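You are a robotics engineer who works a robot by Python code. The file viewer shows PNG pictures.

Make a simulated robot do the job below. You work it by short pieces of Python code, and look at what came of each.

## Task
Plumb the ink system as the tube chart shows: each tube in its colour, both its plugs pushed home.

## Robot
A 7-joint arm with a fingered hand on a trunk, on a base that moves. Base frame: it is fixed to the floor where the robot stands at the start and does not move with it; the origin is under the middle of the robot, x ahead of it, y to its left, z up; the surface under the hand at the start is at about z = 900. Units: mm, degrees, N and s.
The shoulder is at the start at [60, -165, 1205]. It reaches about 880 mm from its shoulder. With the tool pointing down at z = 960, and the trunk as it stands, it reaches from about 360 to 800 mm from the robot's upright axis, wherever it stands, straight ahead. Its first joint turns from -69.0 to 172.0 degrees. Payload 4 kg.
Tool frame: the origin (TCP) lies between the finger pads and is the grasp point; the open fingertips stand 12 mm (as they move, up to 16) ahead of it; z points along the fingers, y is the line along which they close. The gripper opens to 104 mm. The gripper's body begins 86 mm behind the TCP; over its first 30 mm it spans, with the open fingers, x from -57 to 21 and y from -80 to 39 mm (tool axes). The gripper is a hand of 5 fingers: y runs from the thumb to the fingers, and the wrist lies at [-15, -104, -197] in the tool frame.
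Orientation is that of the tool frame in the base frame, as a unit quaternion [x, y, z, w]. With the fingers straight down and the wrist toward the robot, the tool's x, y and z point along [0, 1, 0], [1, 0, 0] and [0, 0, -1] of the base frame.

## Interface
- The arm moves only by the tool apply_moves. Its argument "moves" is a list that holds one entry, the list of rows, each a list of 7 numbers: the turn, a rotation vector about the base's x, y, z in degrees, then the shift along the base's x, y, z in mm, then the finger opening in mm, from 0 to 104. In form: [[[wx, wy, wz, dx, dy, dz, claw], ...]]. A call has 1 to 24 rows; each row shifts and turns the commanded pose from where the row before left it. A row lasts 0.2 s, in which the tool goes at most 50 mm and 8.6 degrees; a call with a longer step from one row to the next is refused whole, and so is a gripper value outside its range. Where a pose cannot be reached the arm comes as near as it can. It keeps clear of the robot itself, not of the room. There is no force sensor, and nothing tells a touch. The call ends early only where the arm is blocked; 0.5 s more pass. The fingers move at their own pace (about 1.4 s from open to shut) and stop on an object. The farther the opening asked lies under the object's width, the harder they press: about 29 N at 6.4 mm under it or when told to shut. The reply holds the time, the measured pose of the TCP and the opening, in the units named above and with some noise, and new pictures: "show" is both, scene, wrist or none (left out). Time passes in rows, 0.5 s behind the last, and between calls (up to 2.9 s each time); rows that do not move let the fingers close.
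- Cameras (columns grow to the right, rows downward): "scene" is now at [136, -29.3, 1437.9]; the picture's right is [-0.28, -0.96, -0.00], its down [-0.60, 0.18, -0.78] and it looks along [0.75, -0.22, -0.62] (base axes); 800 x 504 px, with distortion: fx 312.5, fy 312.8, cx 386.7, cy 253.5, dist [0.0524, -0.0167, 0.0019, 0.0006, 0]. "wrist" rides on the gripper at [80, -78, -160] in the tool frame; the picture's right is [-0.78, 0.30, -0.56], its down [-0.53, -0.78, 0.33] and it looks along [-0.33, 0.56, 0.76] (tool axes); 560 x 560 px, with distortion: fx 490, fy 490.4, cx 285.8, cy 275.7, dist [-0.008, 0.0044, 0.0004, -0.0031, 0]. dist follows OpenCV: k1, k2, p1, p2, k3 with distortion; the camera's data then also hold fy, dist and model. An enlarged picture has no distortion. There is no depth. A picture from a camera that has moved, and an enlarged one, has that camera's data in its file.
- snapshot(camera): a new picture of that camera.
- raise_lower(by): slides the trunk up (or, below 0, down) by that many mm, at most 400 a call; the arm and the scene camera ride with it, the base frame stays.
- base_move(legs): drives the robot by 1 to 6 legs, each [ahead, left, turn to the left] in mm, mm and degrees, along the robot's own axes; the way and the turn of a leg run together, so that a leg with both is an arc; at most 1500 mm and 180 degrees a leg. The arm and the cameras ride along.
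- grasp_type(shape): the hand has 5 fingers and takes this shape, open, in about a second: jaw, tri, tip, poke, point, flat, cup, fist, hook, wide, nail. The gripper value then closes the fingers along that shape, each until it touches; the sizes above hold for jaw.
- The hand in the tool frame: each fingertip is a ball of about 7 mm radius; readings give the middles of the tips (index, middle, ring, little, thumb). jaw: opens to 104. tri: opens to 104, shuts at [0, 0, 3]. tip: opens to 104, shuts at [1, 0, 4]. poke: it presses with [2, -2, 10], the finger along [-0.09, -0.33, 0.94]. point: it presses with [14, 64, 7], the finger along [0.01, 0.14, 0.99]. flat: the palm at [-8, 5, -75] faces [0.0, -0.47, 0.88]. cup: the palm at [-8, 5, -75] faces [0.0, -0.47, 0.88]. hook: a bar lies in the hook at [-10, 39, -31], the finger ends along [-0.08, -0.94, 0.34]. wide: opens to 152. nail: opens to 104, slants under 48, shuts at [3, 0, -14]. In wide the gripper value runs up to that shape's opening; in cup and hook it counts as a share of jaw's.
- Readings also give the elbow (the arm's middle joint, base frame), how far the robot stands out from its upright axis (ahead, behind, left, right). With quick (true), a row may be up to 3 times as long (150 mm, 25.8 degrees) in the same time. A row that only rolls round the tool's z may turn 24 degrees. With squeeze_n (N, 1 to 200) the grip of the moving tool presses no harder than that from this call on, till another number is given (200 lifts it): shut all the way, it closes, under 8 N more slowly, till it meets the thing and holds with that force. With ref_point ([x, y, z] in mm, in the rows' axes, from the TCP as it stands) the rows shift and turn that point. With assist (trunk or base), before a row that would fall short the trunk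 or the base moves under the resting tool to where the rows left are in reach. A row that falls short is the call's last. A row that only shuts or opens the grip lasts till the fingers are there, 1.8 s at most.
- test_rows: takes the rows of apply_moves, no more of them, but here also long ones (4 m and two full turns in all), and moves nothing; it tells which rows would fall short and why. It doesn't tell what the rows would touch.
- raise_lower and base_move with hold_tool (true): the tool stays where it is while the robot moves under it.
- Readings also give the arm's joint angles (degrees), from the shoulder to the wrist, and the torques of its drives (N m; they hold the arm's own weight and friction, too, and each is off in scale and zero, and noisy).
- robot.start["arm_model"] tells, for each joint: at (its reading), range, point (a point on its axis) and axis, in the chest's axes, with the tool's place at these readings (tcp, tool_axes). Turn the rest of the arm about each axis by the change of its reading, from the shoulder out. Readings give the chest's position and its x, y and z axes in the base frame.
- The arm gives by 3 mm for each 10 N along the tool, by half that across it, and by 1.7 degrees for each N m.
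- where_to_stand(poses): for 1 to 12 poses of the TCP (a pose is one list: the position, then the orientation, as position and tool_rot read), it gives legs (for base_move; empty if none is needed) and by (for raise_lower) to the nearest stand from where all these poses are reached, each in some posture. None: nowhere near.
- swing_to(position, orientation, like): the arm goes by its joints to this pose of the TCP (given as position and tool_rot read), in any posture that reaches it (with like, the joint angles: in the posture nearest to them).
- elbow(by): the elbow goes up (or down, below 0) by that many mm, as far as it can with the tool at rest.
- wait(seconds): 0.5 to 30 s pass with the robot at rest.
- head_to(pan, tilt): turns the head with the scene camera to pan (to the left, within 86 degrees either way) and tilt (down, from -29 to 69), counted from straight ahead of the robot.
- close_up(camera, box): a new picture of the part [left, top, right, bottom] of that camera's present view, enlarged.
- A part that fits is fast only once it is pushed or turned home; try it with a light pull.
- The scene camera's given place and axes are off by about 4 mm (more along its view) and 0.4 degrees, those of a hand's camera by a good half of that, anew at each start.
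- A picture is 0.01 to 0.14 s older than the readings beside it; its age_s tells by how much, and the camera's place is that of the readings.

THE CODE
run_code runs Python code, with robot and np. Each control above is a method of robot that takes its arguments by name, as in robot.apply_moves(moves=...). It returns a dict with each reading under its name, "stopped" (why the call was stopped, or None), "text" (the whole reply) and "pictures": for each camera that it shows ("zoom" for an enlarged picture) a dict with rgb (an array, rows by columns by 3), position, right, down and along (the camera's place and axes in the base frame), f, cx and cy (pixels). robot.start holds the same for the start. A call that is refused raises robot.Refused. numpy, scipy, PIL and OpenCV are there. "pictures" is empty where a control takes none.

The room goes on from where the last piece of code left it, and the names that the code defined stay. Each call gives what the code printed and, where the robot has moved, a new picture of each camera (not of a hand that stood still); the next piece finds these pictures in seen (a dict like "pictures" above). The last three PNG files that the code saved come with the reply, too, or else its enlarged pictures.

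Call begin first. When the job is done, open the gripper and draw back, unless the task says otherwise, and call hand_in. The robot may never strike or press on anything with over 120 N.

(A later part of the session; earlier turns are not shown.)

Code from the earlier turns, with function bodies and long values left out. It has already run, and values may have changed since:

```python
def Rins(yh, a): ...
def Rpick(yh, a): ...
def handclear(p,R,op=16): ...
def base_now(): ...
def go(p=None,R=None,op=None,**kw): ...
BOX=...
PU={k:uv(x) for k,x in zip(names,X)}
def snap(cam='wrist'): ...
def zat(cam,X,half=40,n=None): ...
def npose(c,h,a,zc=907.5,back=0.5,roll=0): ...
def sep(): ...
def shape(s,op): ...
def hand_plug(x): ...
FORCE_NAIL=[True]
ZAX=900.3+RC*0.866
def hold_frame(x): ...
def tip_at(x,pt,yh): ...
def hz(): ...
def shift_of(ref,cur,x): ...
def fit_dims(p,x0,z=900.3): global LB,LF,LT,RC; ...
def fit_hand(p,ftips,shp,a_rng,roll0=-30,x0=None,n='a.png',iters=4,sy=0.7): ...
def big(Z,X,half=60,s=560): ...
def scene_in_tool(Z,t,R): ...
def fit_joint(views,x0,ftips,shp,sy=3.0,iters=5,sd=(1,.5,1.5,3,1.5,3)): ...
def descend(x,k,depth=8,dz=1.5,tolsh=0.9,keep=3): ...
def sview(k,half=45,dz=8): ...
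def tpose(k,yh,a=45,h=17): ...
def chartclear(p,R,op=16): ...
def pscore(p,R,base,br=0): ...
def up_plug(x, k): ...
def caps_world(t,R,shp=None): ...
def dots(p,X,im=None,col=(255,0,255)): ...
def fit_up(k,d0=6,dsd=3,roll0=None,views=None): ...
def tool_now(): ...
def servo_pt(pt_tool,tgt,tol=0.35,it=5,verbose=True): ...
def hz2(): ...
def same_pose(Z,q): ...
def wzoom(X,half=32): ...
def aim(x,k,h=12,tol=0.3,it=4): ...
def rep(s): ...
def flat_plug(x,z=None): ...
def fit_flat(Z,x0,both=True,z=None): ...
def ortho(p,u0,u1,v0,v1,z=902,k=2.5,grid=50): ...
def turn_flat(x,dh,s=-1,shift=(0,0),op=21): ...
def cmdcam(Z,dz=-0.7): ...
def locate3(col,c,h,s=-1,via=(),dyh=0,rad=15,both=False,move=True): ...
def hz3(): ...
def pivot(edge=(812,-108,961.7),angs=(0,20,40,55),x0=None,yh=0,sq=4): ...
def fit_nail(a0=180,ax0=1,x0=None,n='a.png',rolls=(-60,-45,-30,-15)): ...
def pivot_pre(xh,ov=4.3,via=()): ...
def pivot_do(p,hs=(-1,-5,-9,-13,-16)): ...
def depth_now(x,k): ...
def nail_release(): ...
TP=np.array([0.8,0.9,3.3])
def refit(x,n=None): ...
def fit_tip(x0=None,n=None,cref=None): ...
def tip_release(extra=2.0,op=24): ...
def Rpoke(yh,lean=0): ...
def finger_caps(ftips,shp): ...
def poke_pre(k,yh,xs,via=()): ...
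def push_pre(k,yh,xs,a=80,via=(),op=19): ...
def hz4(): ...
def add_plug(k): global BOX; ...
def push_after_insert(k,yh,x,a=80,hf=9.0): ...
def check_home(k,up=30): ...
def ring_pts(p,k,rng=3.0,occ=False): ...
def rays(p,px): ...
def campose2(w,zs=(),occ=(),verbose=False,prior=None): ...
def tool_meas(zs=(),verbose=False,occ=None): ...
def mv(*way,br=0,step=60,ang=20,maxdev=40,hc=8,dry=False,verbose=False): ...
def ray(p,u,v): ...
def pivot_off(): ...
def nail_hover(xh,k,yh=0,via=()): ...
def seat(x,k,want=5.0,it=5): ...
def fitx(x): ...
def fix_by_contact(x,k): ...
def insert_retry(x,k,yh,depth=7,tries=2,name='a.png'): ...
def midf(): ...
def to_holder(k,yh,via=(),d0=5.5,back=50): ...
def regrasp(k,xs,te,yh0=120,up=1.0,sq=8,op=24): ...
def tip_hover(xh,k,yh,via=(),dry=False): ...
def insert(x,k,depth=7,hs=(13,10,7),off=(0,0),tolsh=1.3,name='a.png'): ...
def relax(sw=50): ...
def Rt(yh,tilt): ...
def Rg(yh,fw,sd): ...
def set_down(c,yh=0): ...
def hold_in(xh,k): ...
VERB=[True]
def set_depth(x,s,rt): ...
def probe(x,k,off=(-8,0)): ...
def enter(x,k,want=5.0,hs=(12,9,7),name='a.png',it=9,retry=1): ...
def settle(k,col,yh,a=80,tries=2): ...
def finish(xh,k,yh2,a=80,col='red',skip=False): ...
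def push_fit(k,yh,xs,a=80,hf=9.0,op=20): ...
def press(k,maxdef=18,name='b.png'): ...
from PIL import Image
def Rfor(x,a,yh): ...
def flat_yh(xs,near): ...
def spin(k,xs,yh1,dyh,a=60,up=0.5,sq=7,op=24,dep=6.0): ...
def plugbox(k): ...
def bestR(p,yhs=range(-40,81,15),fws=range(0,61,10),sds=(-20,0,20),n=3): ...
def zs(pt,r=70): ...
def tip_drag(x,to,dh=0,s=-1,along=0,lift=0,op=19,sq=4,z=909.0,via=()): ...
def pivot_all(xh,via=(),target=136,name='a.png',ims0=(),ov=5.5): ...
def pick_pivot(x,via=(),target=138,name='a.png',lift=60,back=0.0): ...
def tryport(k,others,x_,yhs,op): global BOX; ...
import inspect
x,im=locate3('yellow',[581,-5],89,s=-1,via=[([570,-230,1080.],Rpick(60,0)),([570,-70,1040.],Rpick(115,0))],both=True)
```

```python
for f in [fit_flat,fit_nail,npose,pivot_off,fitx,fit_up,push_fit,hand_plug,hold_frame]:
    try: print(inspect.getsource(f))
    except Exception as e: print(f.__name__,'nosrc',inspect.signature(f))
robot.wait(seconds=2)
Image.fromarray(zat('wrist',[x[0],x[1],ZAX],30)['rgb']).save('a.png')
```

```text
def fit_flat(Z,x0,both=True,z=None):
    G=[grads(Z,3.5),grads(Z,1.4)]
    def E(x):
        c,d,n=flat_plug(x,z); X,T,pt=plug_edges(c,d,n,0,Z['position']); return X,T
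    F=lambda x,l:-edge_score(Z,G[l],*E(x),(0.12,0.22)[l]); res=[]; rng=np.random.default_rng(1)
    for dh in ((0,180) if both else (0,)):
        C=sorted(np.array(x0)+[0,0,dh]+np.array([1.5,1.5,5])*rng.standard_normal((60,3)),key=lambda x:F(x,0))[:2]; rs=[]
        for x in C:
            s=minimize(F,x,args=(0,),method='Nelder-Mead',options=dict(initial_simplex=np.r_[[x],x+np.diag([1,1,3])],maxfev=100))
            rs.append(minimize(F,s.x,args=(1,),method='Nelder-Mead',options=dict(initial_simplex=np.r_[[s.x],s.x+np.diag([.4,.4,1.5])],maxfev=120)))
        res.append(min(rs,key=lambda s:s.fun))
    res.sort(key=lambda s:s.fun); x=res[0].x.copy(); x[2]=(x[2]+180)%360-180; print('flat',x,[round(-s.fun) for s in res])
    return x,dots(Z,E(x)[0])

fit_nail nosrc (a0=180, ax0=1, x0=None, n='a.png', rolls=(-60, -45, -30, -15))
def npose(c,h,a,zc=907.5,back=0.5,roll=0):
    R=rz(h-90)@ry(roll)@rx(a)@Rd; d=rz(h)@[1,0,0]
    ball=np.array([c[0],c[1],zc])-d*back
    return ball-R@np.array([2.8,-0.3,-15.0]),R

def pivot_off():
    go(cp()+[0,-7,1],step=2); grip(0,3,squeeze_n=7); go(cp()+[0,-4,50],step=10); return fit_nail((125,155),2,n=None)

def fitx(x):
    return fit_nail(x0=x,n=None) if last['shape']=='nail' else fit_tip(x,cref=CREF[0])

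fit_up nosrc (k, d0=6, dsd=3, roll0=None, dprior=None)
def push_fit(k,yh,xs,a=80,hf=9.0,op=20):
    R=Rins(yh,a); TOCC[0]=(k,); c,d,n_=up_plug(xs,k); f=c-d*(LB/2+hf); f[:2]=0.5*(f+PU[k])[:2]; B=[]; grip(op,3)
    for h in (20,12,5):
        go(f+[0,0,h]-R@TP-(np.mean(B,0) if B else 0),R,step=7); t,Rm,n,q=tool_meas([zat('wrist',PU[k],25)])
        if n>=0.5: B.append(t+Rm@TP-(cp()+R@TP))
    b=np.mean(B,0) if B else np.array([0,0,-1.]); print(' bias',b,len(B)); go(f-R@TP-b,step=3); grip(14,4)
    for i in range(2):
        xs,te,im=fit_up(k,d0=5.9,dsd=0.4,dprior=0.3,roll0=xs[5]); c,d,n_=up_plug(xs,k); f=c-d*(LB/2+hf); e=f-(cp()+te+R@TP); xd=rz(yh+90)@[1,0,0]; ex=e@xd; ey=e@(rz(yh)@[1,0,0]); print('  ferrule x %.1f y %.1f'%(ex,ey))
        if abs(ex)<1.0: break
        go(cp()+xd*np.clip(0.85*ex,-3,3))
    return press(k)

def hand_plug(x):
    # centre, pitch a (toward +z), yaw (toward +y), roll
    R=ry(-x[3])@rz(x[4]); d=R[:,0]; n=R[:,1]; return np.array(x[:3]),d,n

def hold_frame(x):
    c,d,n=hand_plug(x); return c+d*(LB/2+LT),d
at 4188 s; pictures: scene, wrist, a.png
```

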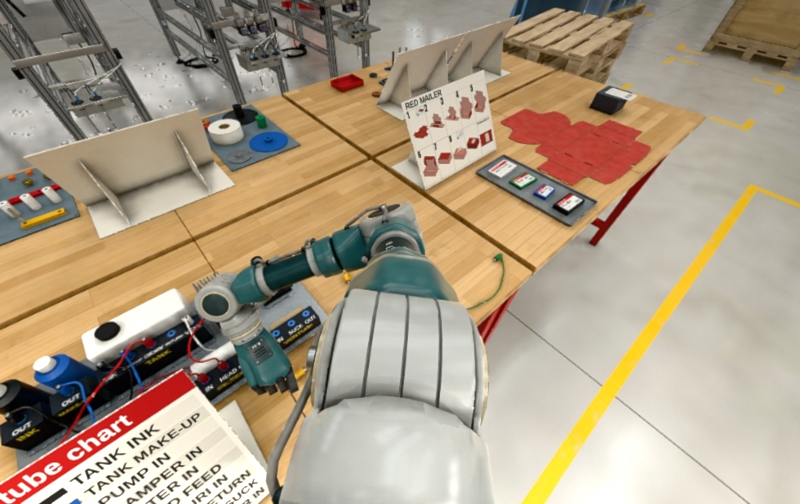

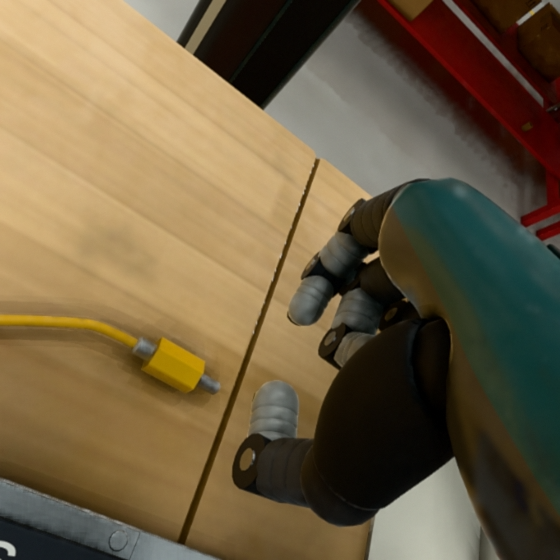

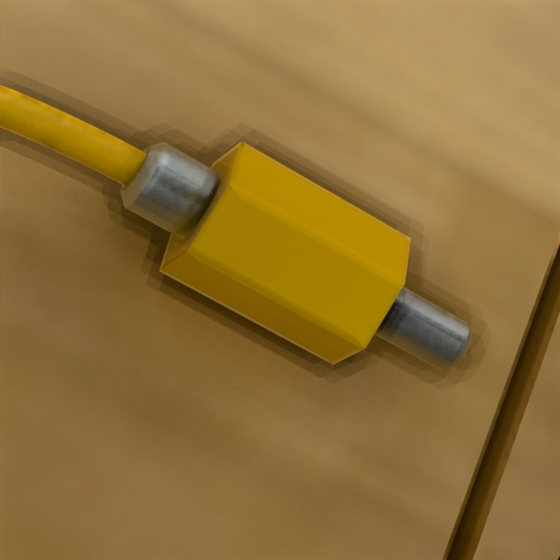

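```python
x=x+[0.4,0.3,0]
xh=pick_pivot(x,via=[([610,10,1030.],Rpick(120,0)),([680,10,1060.],Rpick(70,0)),([770,-60,1060.],Rpick(25,0))],target=137); print(xh,sep())
```

```text
nail F 3.7 sep 25.5 -> 25.1 [[4.1, 11.0, -13.9], [3.5, -14.1, -15.0]]
nail fit [  3.21   0.19 -12.96 181.38  -0.61 -32.37] [(69, 181), (69, 181), (68, 181), (67, 180), (67, 181), (66, 181)] lat -1.3 ax -0.4 sep 25.1
plan n 11 cost 67 dev 4 clear 28 minjm 27 qend [-17.  36.  34.  98.  26. -67.  23.]
nail fit [  3.09   0.21 -12.25 186.61  -0.15 -32.25] [(72, 187), (72, 183), (71, 183), (71, 187), (69, 188), (61, 184)] lat -2.0 ax -0.5 sep 25.0
 bias [-0.06  1.03 -1.15] 3 L 19.5 D 14.0 h0 5.6
nail fit [  1.73   0.15 -13.49 149.95   1.17 -32.19] [(61, 150), (61, 150), (61, 150), (60, 150), (58, 150), (50, 146)] lat -0.2 ax 1.3 sep 24.8
nail fit [  1.21   0.19 -13.71 144.84   0.27 -31.65] [(59, 145), (59, 145), (58, 145), (58, 144), (57, 145), (55, 144)] lat 0.4 ax 1.6 sep 23.7
nail fit [ -0.05   0.13 -12.61 137.7   -0.74 -27.22] [(53, 138), (52, 138), (52, 138), (49, 138), (34, 135), (12, 135)] lat 0.7 ax 3.2 sep 23.7
nail fit [  0.98   0.16 -13.77 144.15   1.04 -30.19] [(57, 144), (56, 144), (55, 144), (55, 144), (54, 144), (50, 141)] lat 0.6 ax 1.8 sep 22.0
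[  0.98   0.16 -13.77 144.15   1.04 -30.19] 22.0
at 4221 s; pictures: scene, wrist, a.png
```

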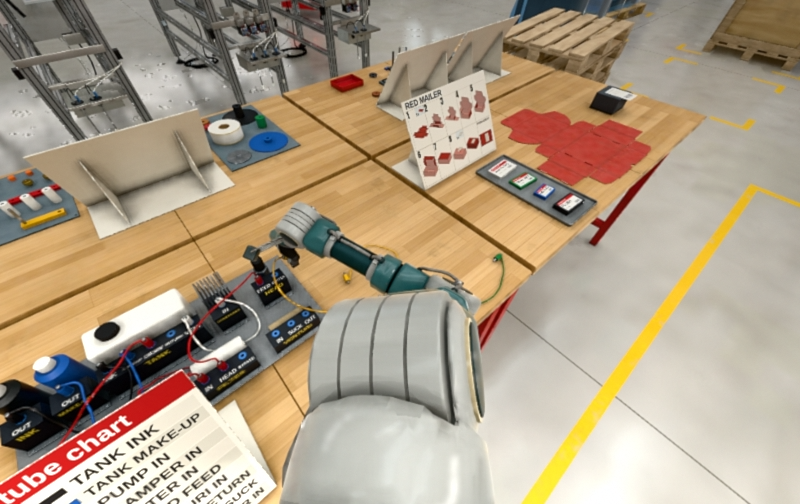

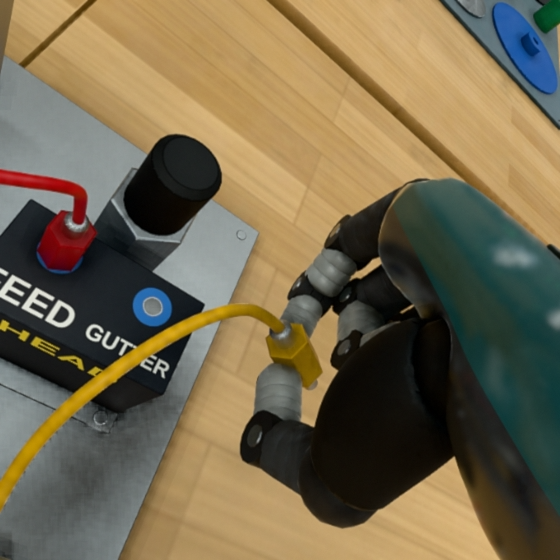

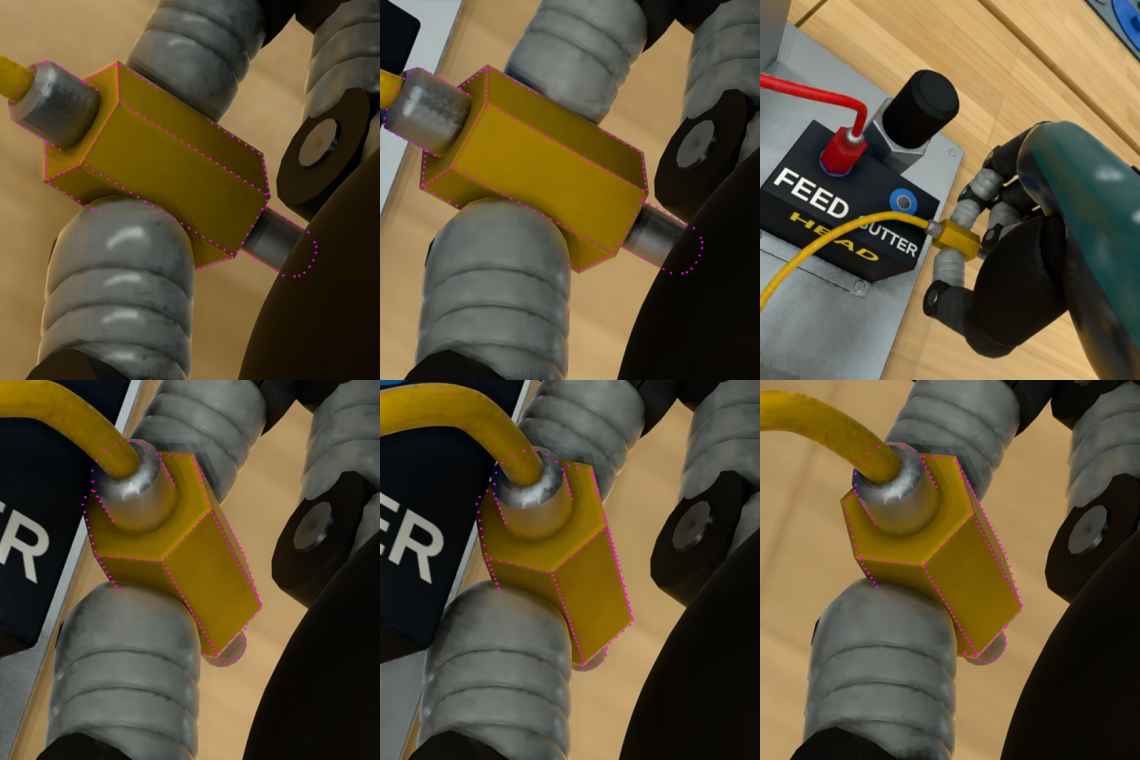

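```python
BOXS=BOX.copy()
for yh in (-10,0,8,15,25):
    p,R=tip_at(xh,PU['F_BYP']+[0,0,-6],yh); hc=handclear(p,R,11); print(yh,round(pscore(p,R,base_now())),hc.min().round(1),hc.argmin())
xh,im=nail_hover(xh,'F_BYP',yh=5,via=[([750,-60,1040.],Rpick(0,0))]); Image.fromarray(im).save('a.png'); print(xh,sep())
```

```text
-10 28 -4.9 13
0 30 4.1 10
8 30 4.3 10
15 30 5.1 10
25 30 6.2 12
 score 30 clear 4.0
plan n 6 cost 34 dev 3 clear 31 minjm 27 qend [-21.  10.  34. 107.  66. -48.  12.]
nail fit [  1.47   0.1  -14.04 143.4   -0.04 -29.85] [(62, 143), (60, 143), (60, 143), (53, 142)] lat 0.6 ax 1.2 sep 23.0
[  1.47   0.1  -14.04 143.4   -0.04 -29.85] 23.0
at 4229 s; pictures: scene, wrist, a.png
```

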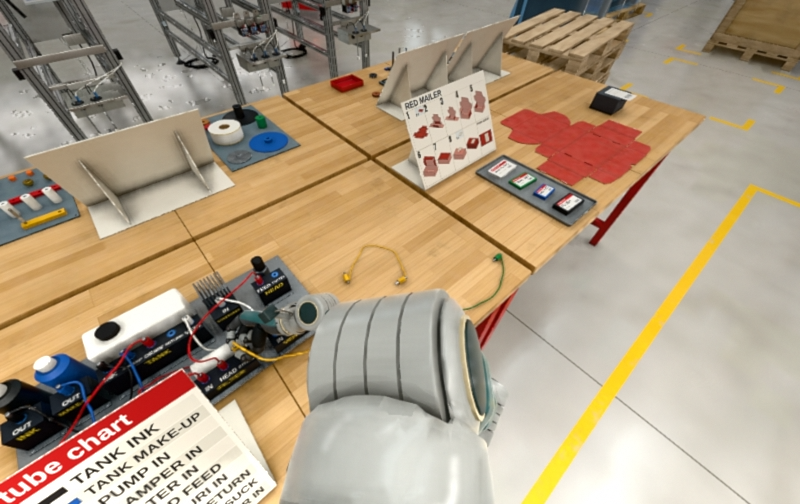

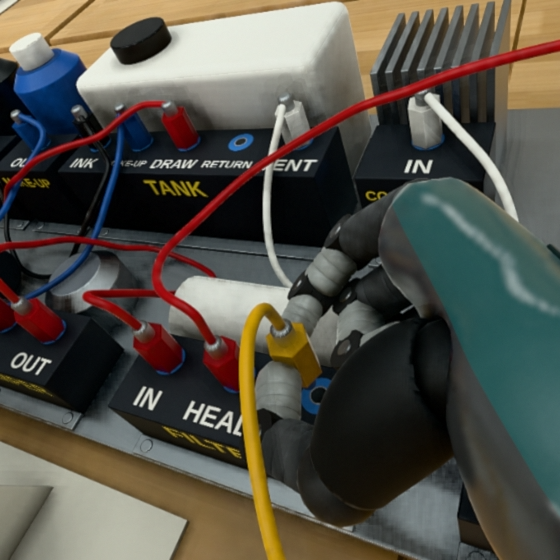

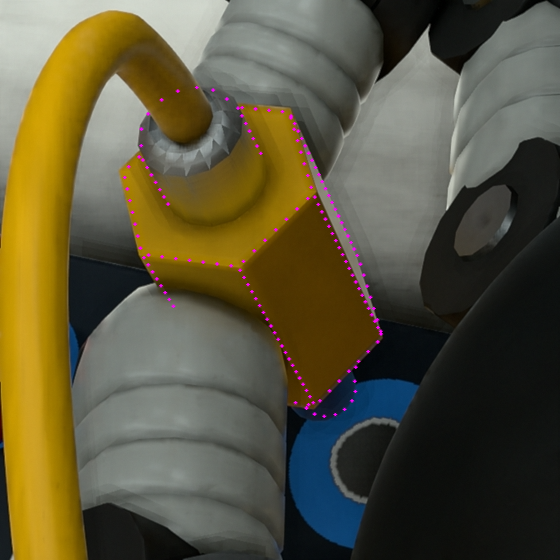

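```python
xh,ok=enter(xh,'F_BYP'); print(ok,sep())
```

```text
bias [-0.92 -0.39 -1.4 ] sd [0.17 0.44 0.19] n 3.3 tilt [-0.57  0.07]
  h 4 [-0.01 -0.12  4.64] 3.2
nail fit [  1.73   0.15 -14.37 141.59   0.69 -30.09] [(60, 142), (60, 142), (59, 142), (59, 142)] lat 0.7 ax 0.8 sep 23.0
  tip [-0.   -0.36 -0.73] depth 1.1 tilt [0. 2.] slip 0.4 defl 0.8 4.1
nail fit [  2.01   0.15 -14.61 144.18  -1.09 -30.62] [(64, 144), (63, 144), (60, 143), (59, 143)] lat 0.7 ax 0.5 sep 22.2
  tip [-0.61 -0.93 -1.54] depth 2.8 tilt [-1.4 -0.9] slip 0.8 defl 1.0 3.9
nail fit [  1.97   0.19 -14.59 142.37   0.64 -30.34] [(60, 142), (60, 142), (60, 143), (59, 142)] lat 0.7 ax 0.5 sep 22.2
  tip [ 0.07 -0.4  -1.76] depth 2.1 tilt [0.1 1.1] slip 0.7 defl 2.2 3.9
nail fit [  2.37   0.11 -14.93 144.56   0.19 -29.91] [(62, 145), (62, 145), (60, 145), (60, 144)] lat 0.8 ax -0.0 sep 22.2
  tip [-0.04 -0.35 -2.51] depth 2.8 tilt [ 0.  -1.2] slip 1.2 defl 2.3 4.0
nail fit [  2.62   0.12 -15.04 143.85   0.03 -29.91] [(61, 144), (61, 144), (61, 144), (60, 144)] lat 0.7 ax -0.3 sep 22.2
  tip [ 0.25  0.01 -3.93] depth 3.7 tilt [-0.1 -0.6] slip 1.5 defl 2.1 4.2
nail fit [  2.86   0.1  -15.29 143.22   0.04 -29.6 ] [(59, 143), (59, 143), (59, 143), (57, 143)] lat 0.8 ax -0.6 sep 22.2
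  tip [ 0.29 -0.13 -4.37] depth 4.3 tilt [-0.1  0.1] slip 1.9 defl 2.7 3.9
nail fit [  3.03   0.17 -15.44 143.07  -0.68 -29.02] [(60, 143), (60, 143), (60, 143), (59, 143)] lat 0.8 ax -0.9 sep 22.4
  tip [ 0.3  -0.25 -4.71] depth 4.6 tilt [-0.8  0.1] slip 2.1 defl 3.5 3.8
nail fit [  3.77   0.17 -15.47 145.18  -1.12 -27.07] [(56, 145), (56, 145), (55, 145), (54, 145)] lat 0.4 ax -1.5 sep 21.7
  tip [-0.06 -0.46 -5.3 ] depth 5.5 tilt [-1.1 -2. ] slip 2.7 defl 3.7 4.4
True 21.700000000000003
at 4237 s; pictures: scene, wrist, a.png
```

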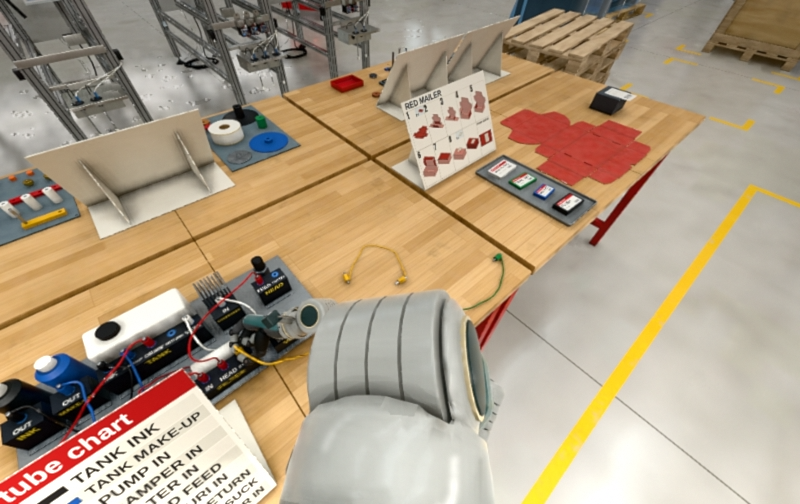

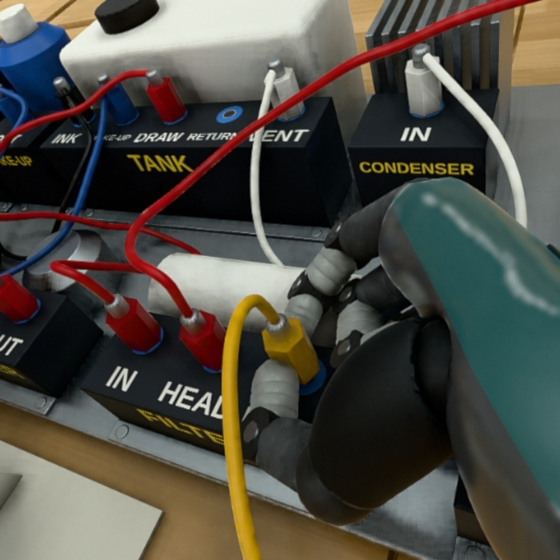

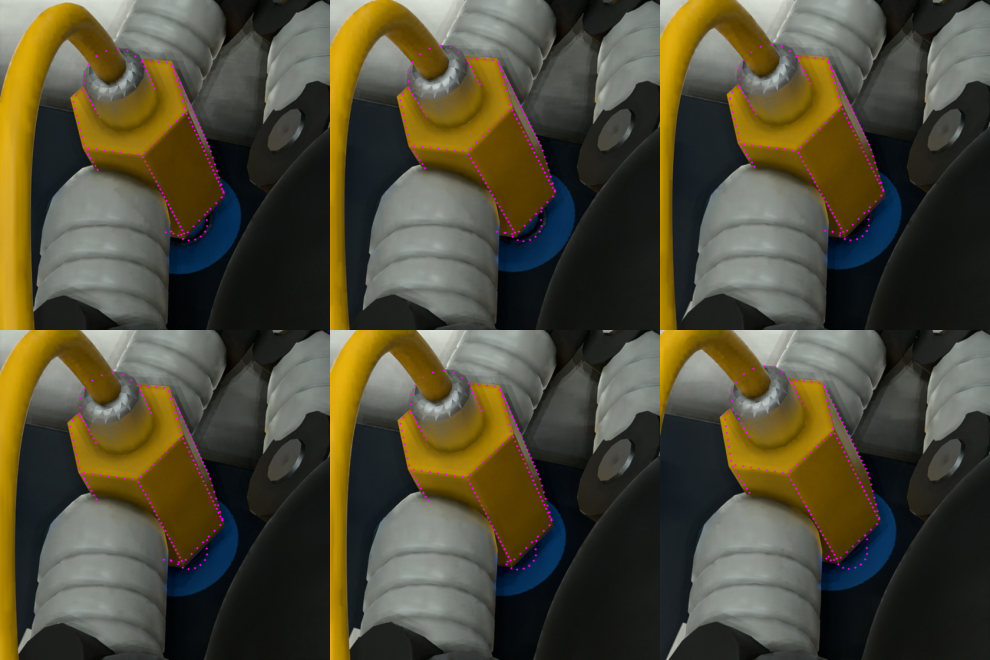

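```python
nail_release(); im1=snap()['rgb']
mv(([650,-40,1070.],Rpick(15,0)),([580,-300,1100.],Rpick(30,0)))
Image.fromarray(ortho(snap(),480,820,-400,100,k=1.8)).save('a.png'); Image.fromarray(im1).save('b.png')
```

```text
plan n 8 cost 166 dev 4 clear 59 minjm 8 qend [-42.  13.  87. 116.  74. -89. -40.]
at 4252 s; pictures: scene, wrist, a.png, b.png
```

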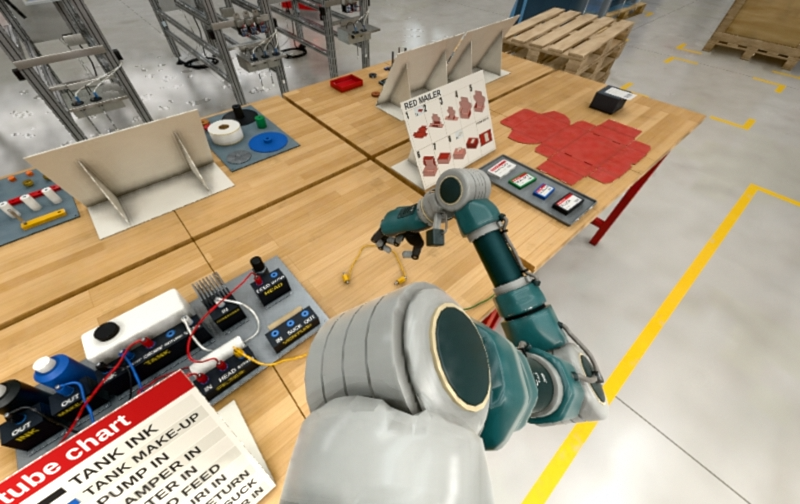

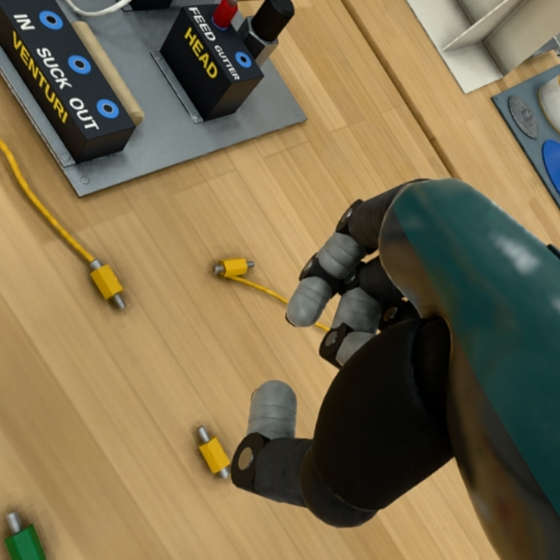

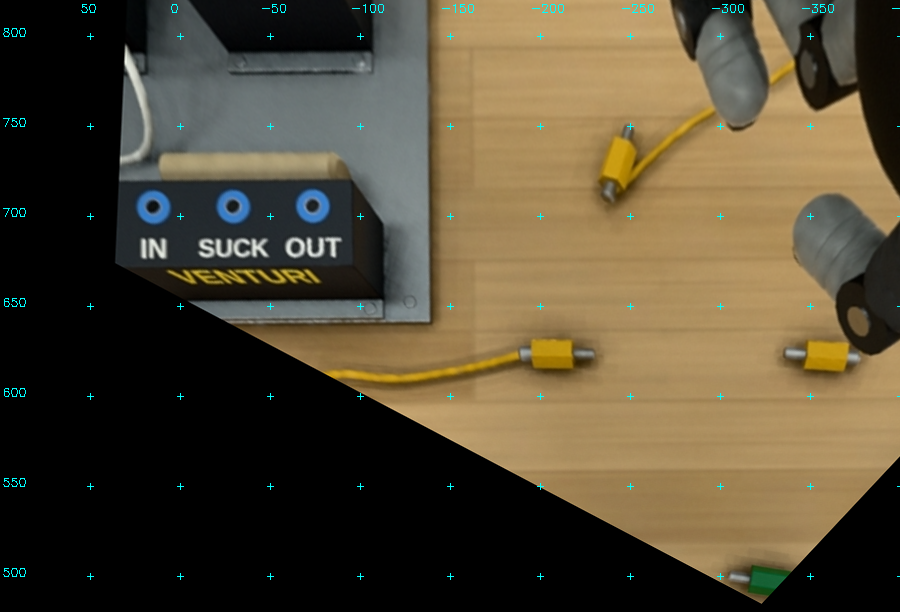

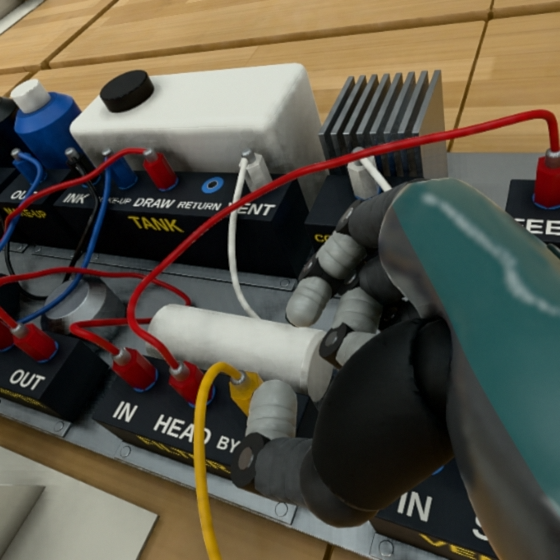

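```python
x,im=locate3('yellow',[623,-207],-90,s=-1,both=True); Image.fromarray(im).save('b.png'); print(x)
assert abs(x[2]+90)<12
xh=pick_pivot(x,via=[([630,-170,1020.],Rpick(0,0)),([740,-150,1030.],Rpick(0,0))],target=137); print(xh,sep())
```

```text
plan n 3 cost 29 dev 2 clear 87 minjm 23 qend [-40.   8.  57. 119.  36. -61.   2.]
flat [ 624.52 -209.56  -90.73] [100, 79]
flat [ 623.82 -208.58  -90.66] [101]
flat [ 624.84 -208.02  -90.8 ] [102]
[ 624.39 -208.72  -90.73]
nail F -1.6 sep 25.4 -> 25.8 [[3.3, 11.7, -14.1], [2.6, -14.1, -14.4]]
nail fit [  3.57   0.03 -12.95 182.74   5.79 -43.68] [(68, 183), (67, 182), (67, 182), (67, 182), (65, 184), (63, 184)] lat -1.3 ax -0.8 sep 25.8
plan n 6 cost 29 dev 2 clear 36 minjm 15 qend [-19.  39.  32.  98.  27. -65.  27.]
nail fit [  3.54  -0.08 -12.93 187.46   6.97 -40.79] [(64, 187), (64, 188), (64, 188), (63, 188), (58, 191), (57, 192)] lat -1.3 ax -0.9 sep 26.0
 bias [-0.28  0.97 -0.36] 3 L 19.9 D 14.4 h0 5.9
nail fit [  1.87   0.19 -13.38 149.87   1.34 -31.08] [(58, 150), (57, 150), (57, 150), (54, 149), (48, 146), (22, 152)] lat -0.3 ax 1.3 sep 23.8
nail fit [  0.52   0.28 -12.31 140.68   1.96 -32.77] [(52, 141), (52, 141), (51, 140), (44, 140), (43, 138), (40, 135)] lat -0.1 ax 3.0 sep 23.2
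nail fit [  0.15   0.39 -12.19 138.08   1.61 -30.55] [(48, 138), (48, 138), (47, 138), (38, 139), (37, 134), (35, 136)] lat 0.2 ax 3.4 sep 23.2
nail fit [  0.98   0.29 -12.82 144.74   2.5  -32.74] [(51, 145), (51, 146), (51, 145), (48, 144), (45, 142), (42, 142)] lat -0.2 ax 2.3 sep 22.6
[  0.98   0.29 -12.82 144.74   2.5  -32.74] 22.6
at 4287 s; pictures: scene, wrist, b.png, a.png
```

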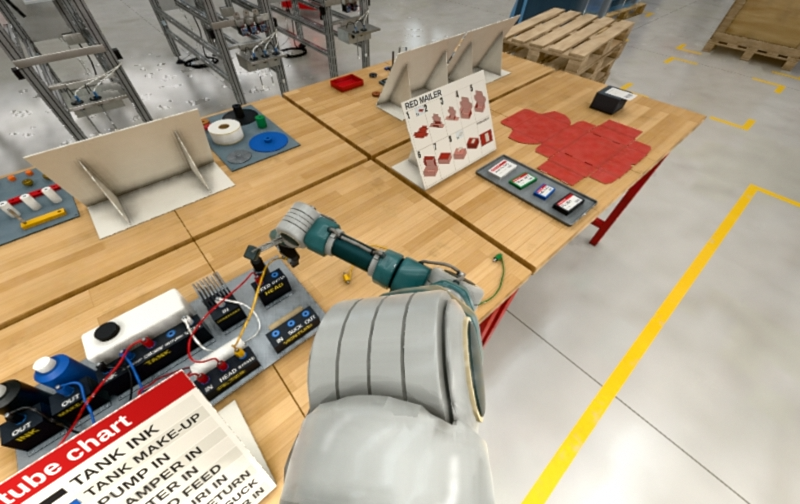

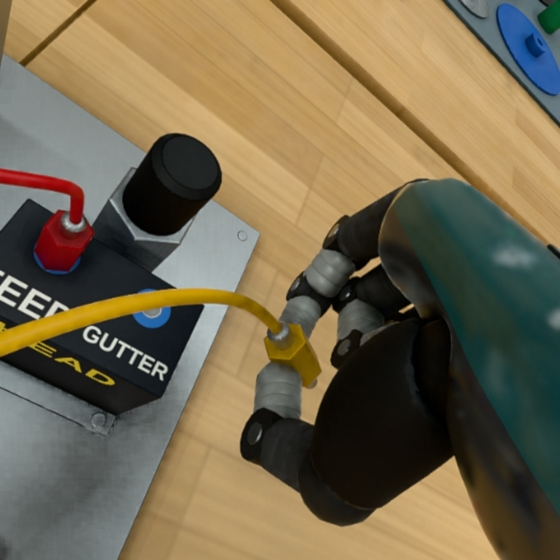

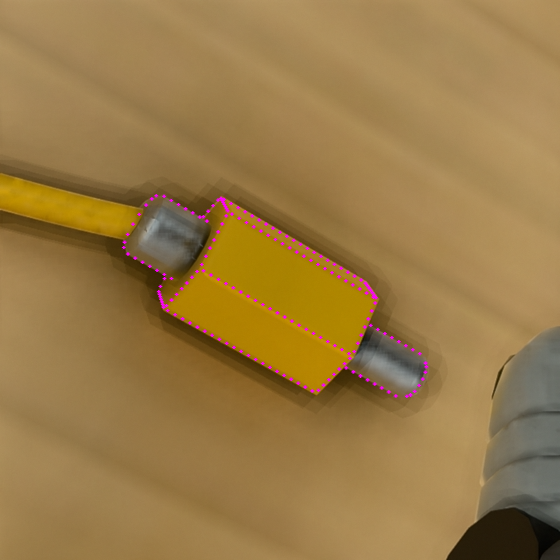

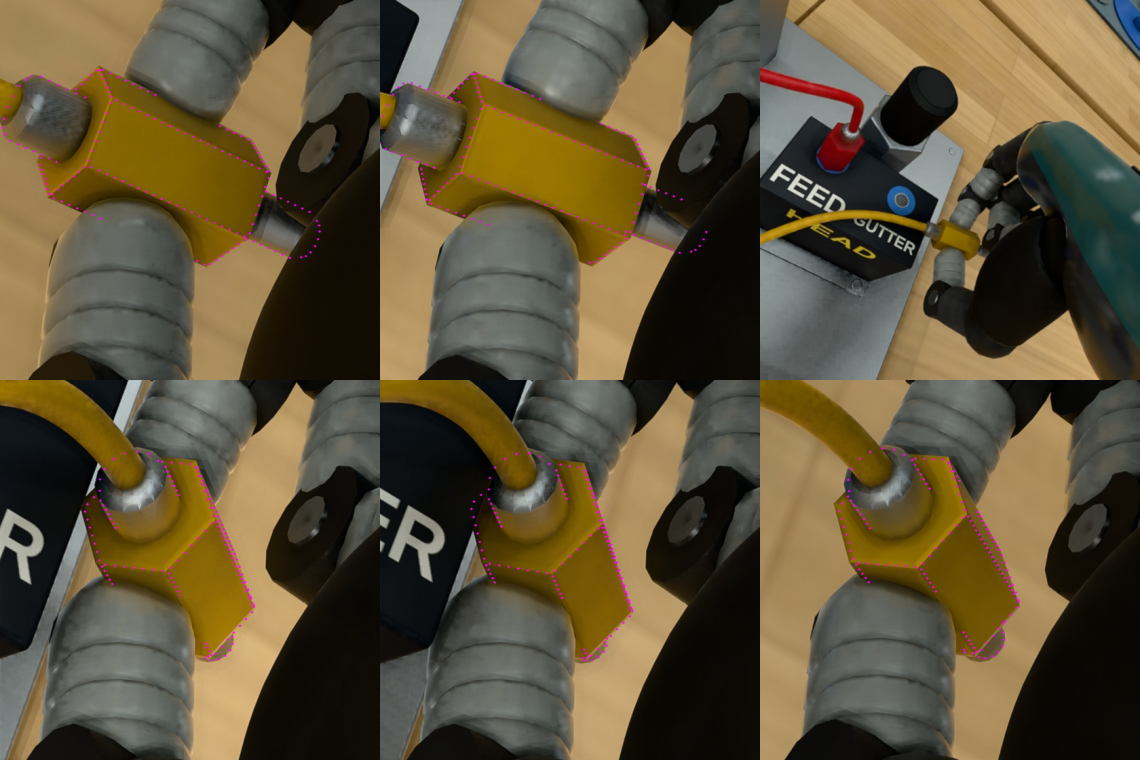

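```python
xh,im=nail_hover(xh,'V_OUT',yh=0,via=[([760,-130,1030.],Rpick(0,0))]); Image.fromarray(im).save('a.png'); print(xh,sep())
```

```text
score 30 clear 10.0
plan n 6 cost 33 dev 3 clear 46 minjm 32 qend [-24.   9.  58.  99.  81. -64.  -2.]
nail fit [  1.53   0.11 -13.15 144.25  -0.07 -29.66] [(55, 144), (55, 144), (54, 145), (54, 145)] lat -0.2 ax 1.7 sep 22.7
[  1.53   0.11 -13.15 144.25  -0.07 -29.66] 22.700000000000003
at 4296 s; pictures: scene, wrist, a.png
```

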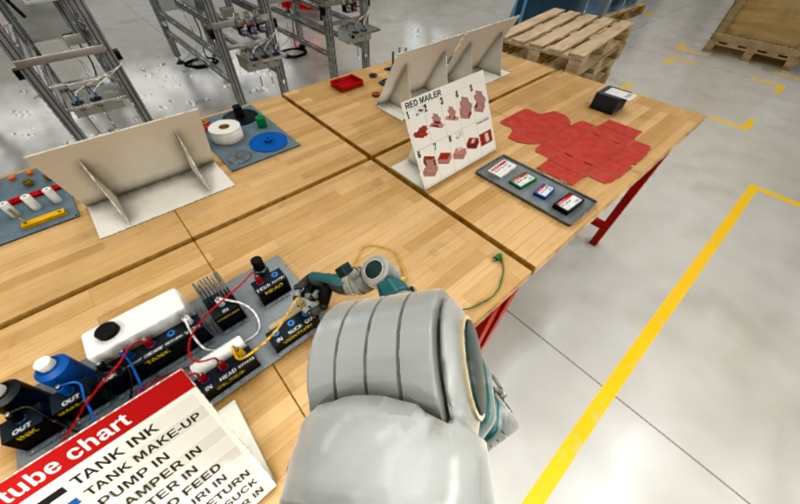

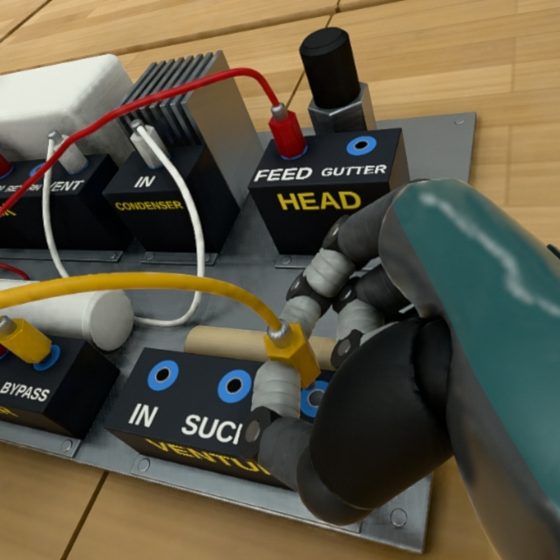

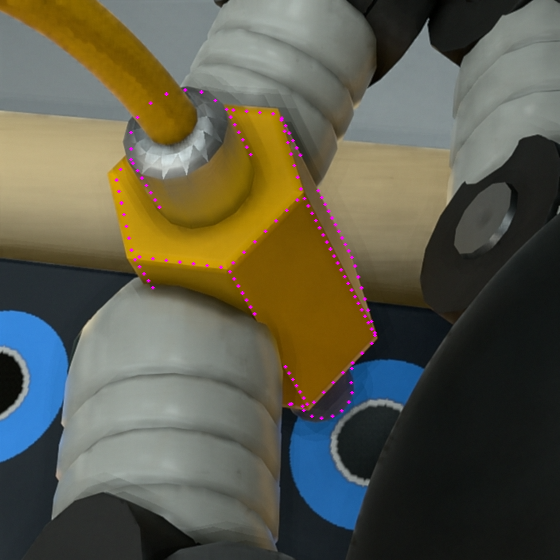

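```python
xh,ok=enter(xh,'V_OUT'); print(ok,sep())
```

```text
bias [-0.98 -1.29 -0.9 ] sd [0.22 0.33 0.24] n 4.7 tilt [-0.31  0.21]
  h 4 [ 0.22 -0.29  3.78] 4.4
nail fit [  1.32   0.11 -13.17 147.75  -0.35 -30.16] [(54, 148), (54, 147), (54, 148), (53, 147)] lat -0.2 ax 1.9 sep 22.7
  tip [-0.26 -0.98 -1.62] depth 2.5 tilt [-0.5 -3.3] slip -0.2 defl 0.4 4.6
nail fit [  1.65   0.23 -13.17 144.3   -0.26 -28.99] [(57, 144), (53, 145), (53, 145), (52, 146)] lat -0.2 ax 1.6 sep 22.7
  tip [ 0.36  0.   -2.7 ] depth 2.4 tilt [-0.4  0.2] slip 0.1 defl 0.5 4.8
nail fit [  2.2    0.11 -13.64 146.78  -0.35 -29.28] [(58, 147), (57, 147), (56, 146), (54, 146)] lat -0.2 ax 0.9 sep 22.7
  tip [-0.19 -0.69 -2.9 ] depth 3.5 tilt [-0.4 -2.4] slip 0.8 defl 0.9 4.8
nail fit [  2.02   0.1  -13.74 144.34   0.89 -28.97] [(55, 144), (55, 144), (51, 144), (50, 144)] lat 0.0 ax 1.0 sep 22.7
  tip [ 0.19 -0.33 -3.81] depth 4.0 tilt [0.9 0.1] slip 0.7 defl 1.5 4.8
nail fit [  2.24   0.15 -13.68 143.18   1.2  -28.11] [(49, 143), (49, 144), (49, 143), (48, 143)] lat -0.2 ax 0.8 sep 22.5
  tip [ 1.   -0.03 -5.74] depth 5.1 tilt [1.2 1.2] slip 0.9 defl 0.9 4.8
True 22.5
at 4302 s; pictures: scene, wrist, a.png
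```

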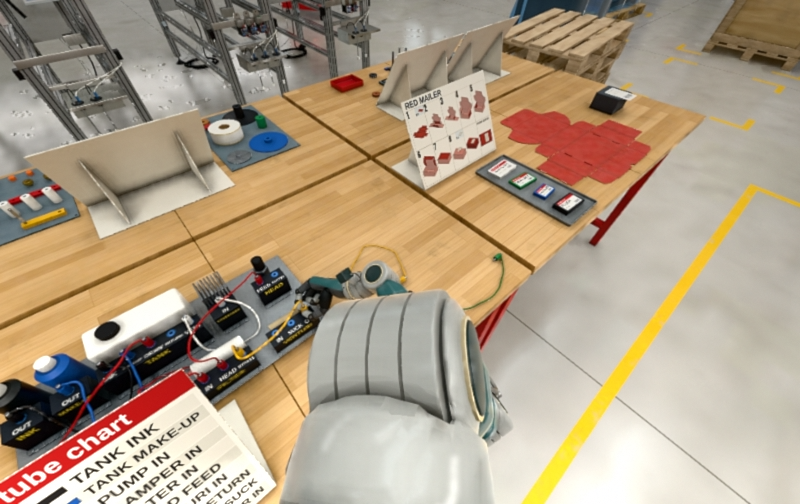

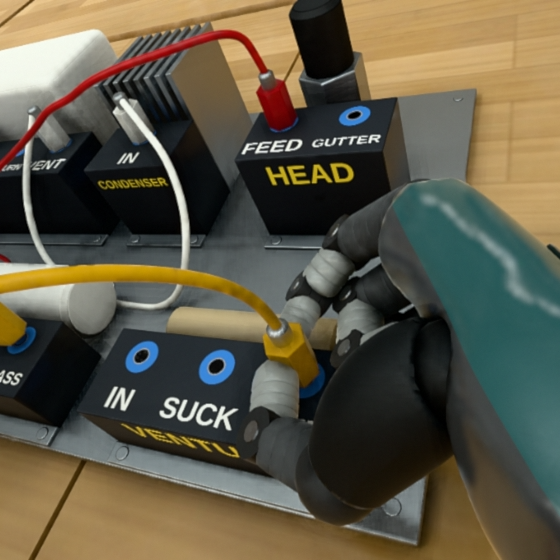

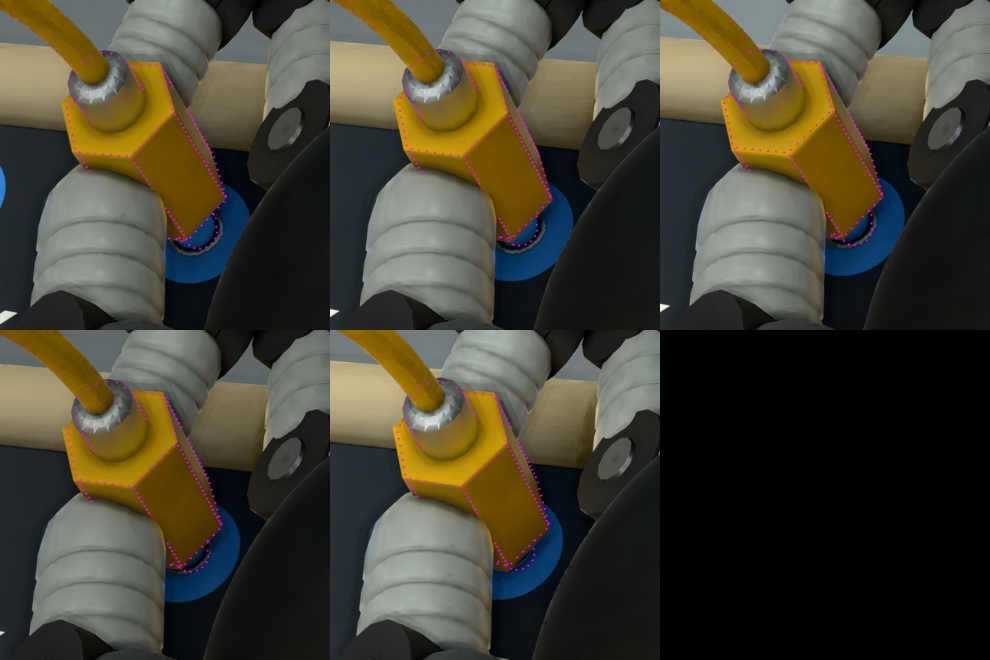

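```python
nail_release(); shape('tip',21); FORCE_NAIL[0]=False
for yh in (-20,0,15,30,45,60,120,140,160,180):
    R=Rins(yh,80); p=PU['V_OUT']+[0,0,22]-R@TP; print(yh,round(pscore(p,R,base_now())),handclear(p,R,14).min().round(1))
Image.fromarray(snap()['rgb']).save('a.png')
```

```text
-20 26 15.2
0 24 15.3
15 25 15.2
30 27 15.1
45 30 15.1
60 30 15.1
120 29 15.1
140 30 15.1
160 28 15.1
180 18 15.1
at 4312 s; pictures: scene, wrist, a.png
```

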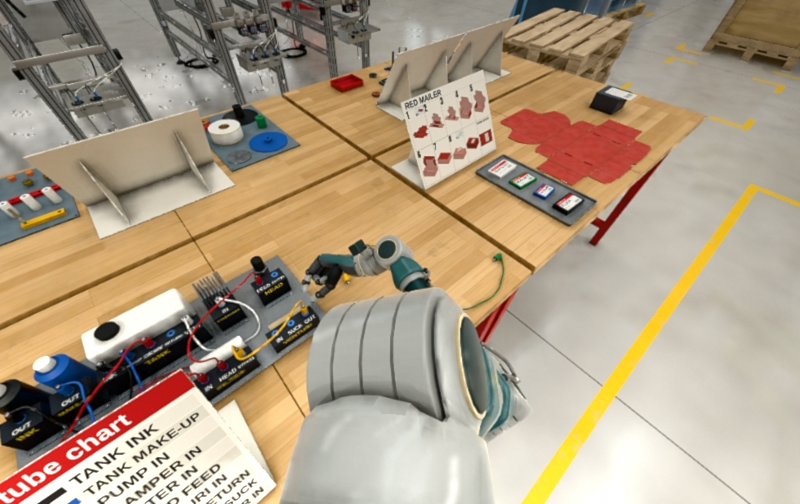

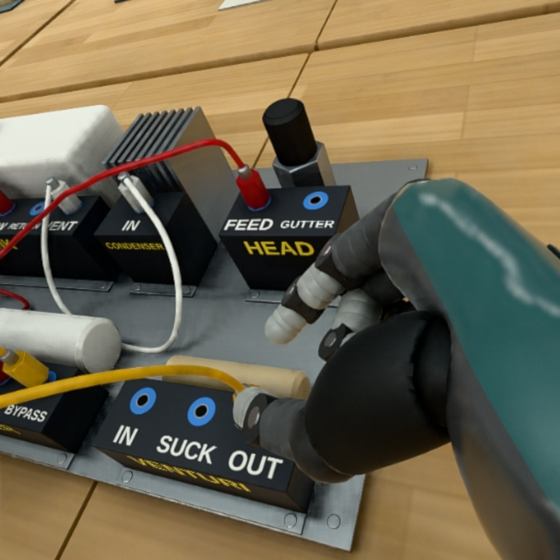

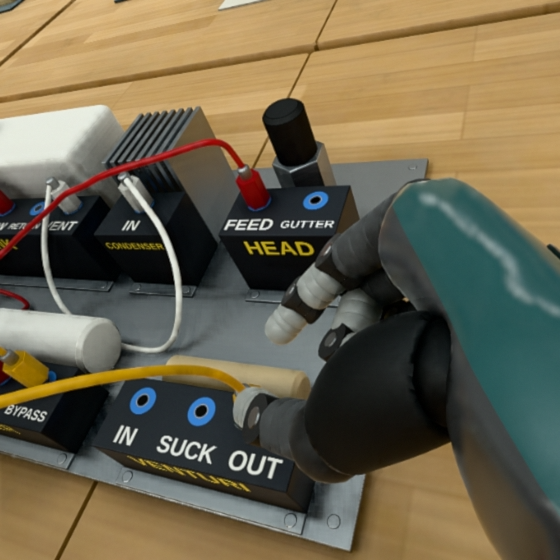

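```python
k='V_OUT'; yh=25; R=Rins(yh,80); VERB[0]=False
mv((PU[k]+[0,-8,85]-R@TP,R)); go(PU[k]+[0,0,50]-R@TP,R,step=6)
print(settle(k,'yellow',yh,80,tries=1))
```

```text
plan n 4 cost 27 dev 2 clear 61 minjm 18 qend [-29.  19.  43. 126.  28. -73.  -6.]
standing V_OUT [ 0.43  0.45  5.84 -0.25  2.04 26.56] [66, 63, 62, 61] rings 2.9 tool err [-0.74  2.26 -0.54]
 bias [-1.53  0.79 -0.26] 3
standing V_OUT [ 0.15  0.54  5.92 -3.44  0.66 24.78] [54, 53, 52, 52] rings 2.8 tool err [-1.47  2.07 -0.13]
  ferrule x -1.5 y 1.5
standing V_OUT [ 0.16 -0.04  5.86 -3.3  -0.35 30.3 ] [72, 71, 70, 56] rings 2.9 tool err [-1.14  0.98  0.53]
  ferrule x 1.0 y 1.6
 press sep 6.1 0.3
 not on the ferrule
home False
standing V_OUT [ 0.12 -0.18  6.78  3.17 -3.64 29.57] [62, 57, 55, 43] rings 3.1 tool err [-0.95  1.02  0.32]
False
at 4328 s; pictures: scene, wrist, b.png, c.png
```

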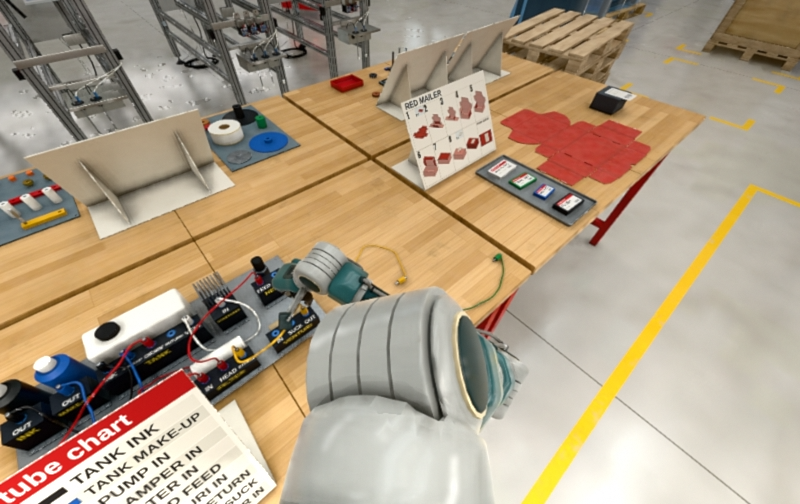

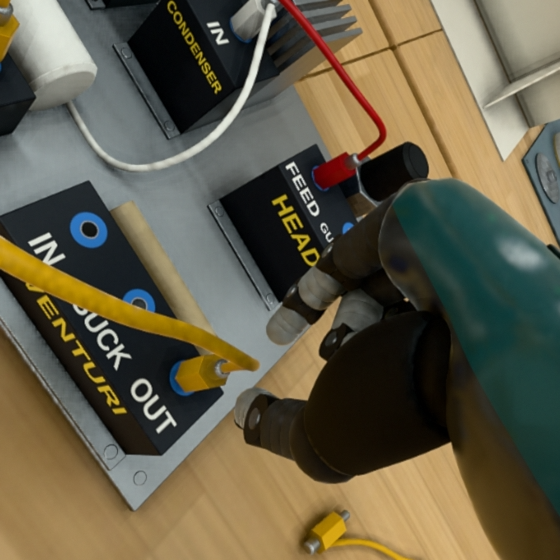

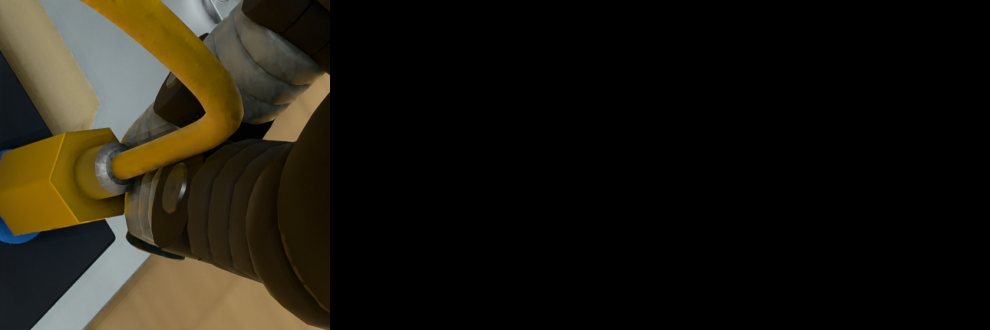

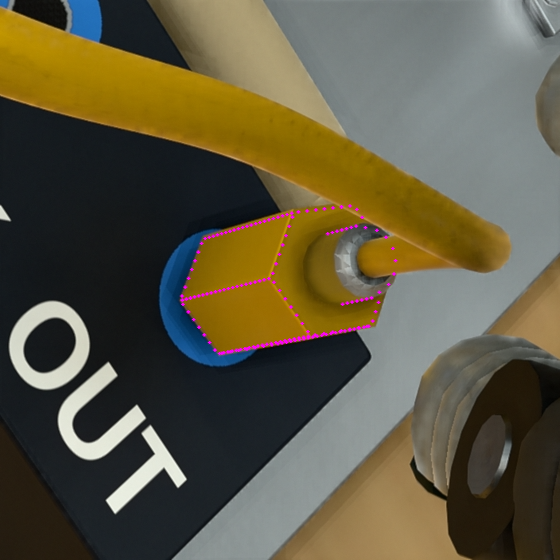

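```python
print(settle(k,'yellow',yh,80,tries=1))
```

```text
standing V_OUT [-0.11  0.15  6.2   2.43 -3.02 28.74] [56, 55, 55, 55] rings 3.1 tool err [-0.94  1.02  0.32]
 bias [-0.19  0.37 -0.74] 3
standing V_OUT [-0.05  0.15  5.8   0.28 -3.46 28.3 ] [60, 60, 59, 51] rings 3.2 tool err [ 0.34  0.98 -0.43]
  ferrule x 0.6 y 0.4
 press sep 17.2 6.7
   -3 [-0.4  1.7 14.9] 3.3 defl 2.5 F 4.5 17.2
   -5.5 [ 0.4  1.7 14.4] 2.9 defl 4.4 F 8.1 15.6
   -8 [ 0.8  0.2 12.6] 2.9 defl 5.2 F 6.8 15.6
   -10 [ 1.1 -0.1 11.9] 3.0 defl 6.5 F 9.1 15.6
   -12 [ 0.1 -0.6  8.5] 2.5 defl 5.1 F 7.6 15.6
   -14 [ 0.3 -0.1  8. ] 2.4 defl 6.5 F 10.7 16.6
   -16 [ 0.3 -0.1  7.7] 2.2 defl 8.2 F 15.0 16.6
   -18 [ 0.7 -0.4  7.4] 1.7 defl 9.9 F 17.4 16.6
   -20 [ 1.  -0.4  7.1] 1.9 defl 11.6 F 19.2 16.6
home True
standing V_OUT [-0.03  0.22 10.99  2.02 -2.03 25.18] [69, 68, 68, 63] rings 2.5 tool err [-1.35  1.7  -0.68]
DONE V_OUT
True
at 4347 s; pictures: scene, wrist, b.png, c.png
```

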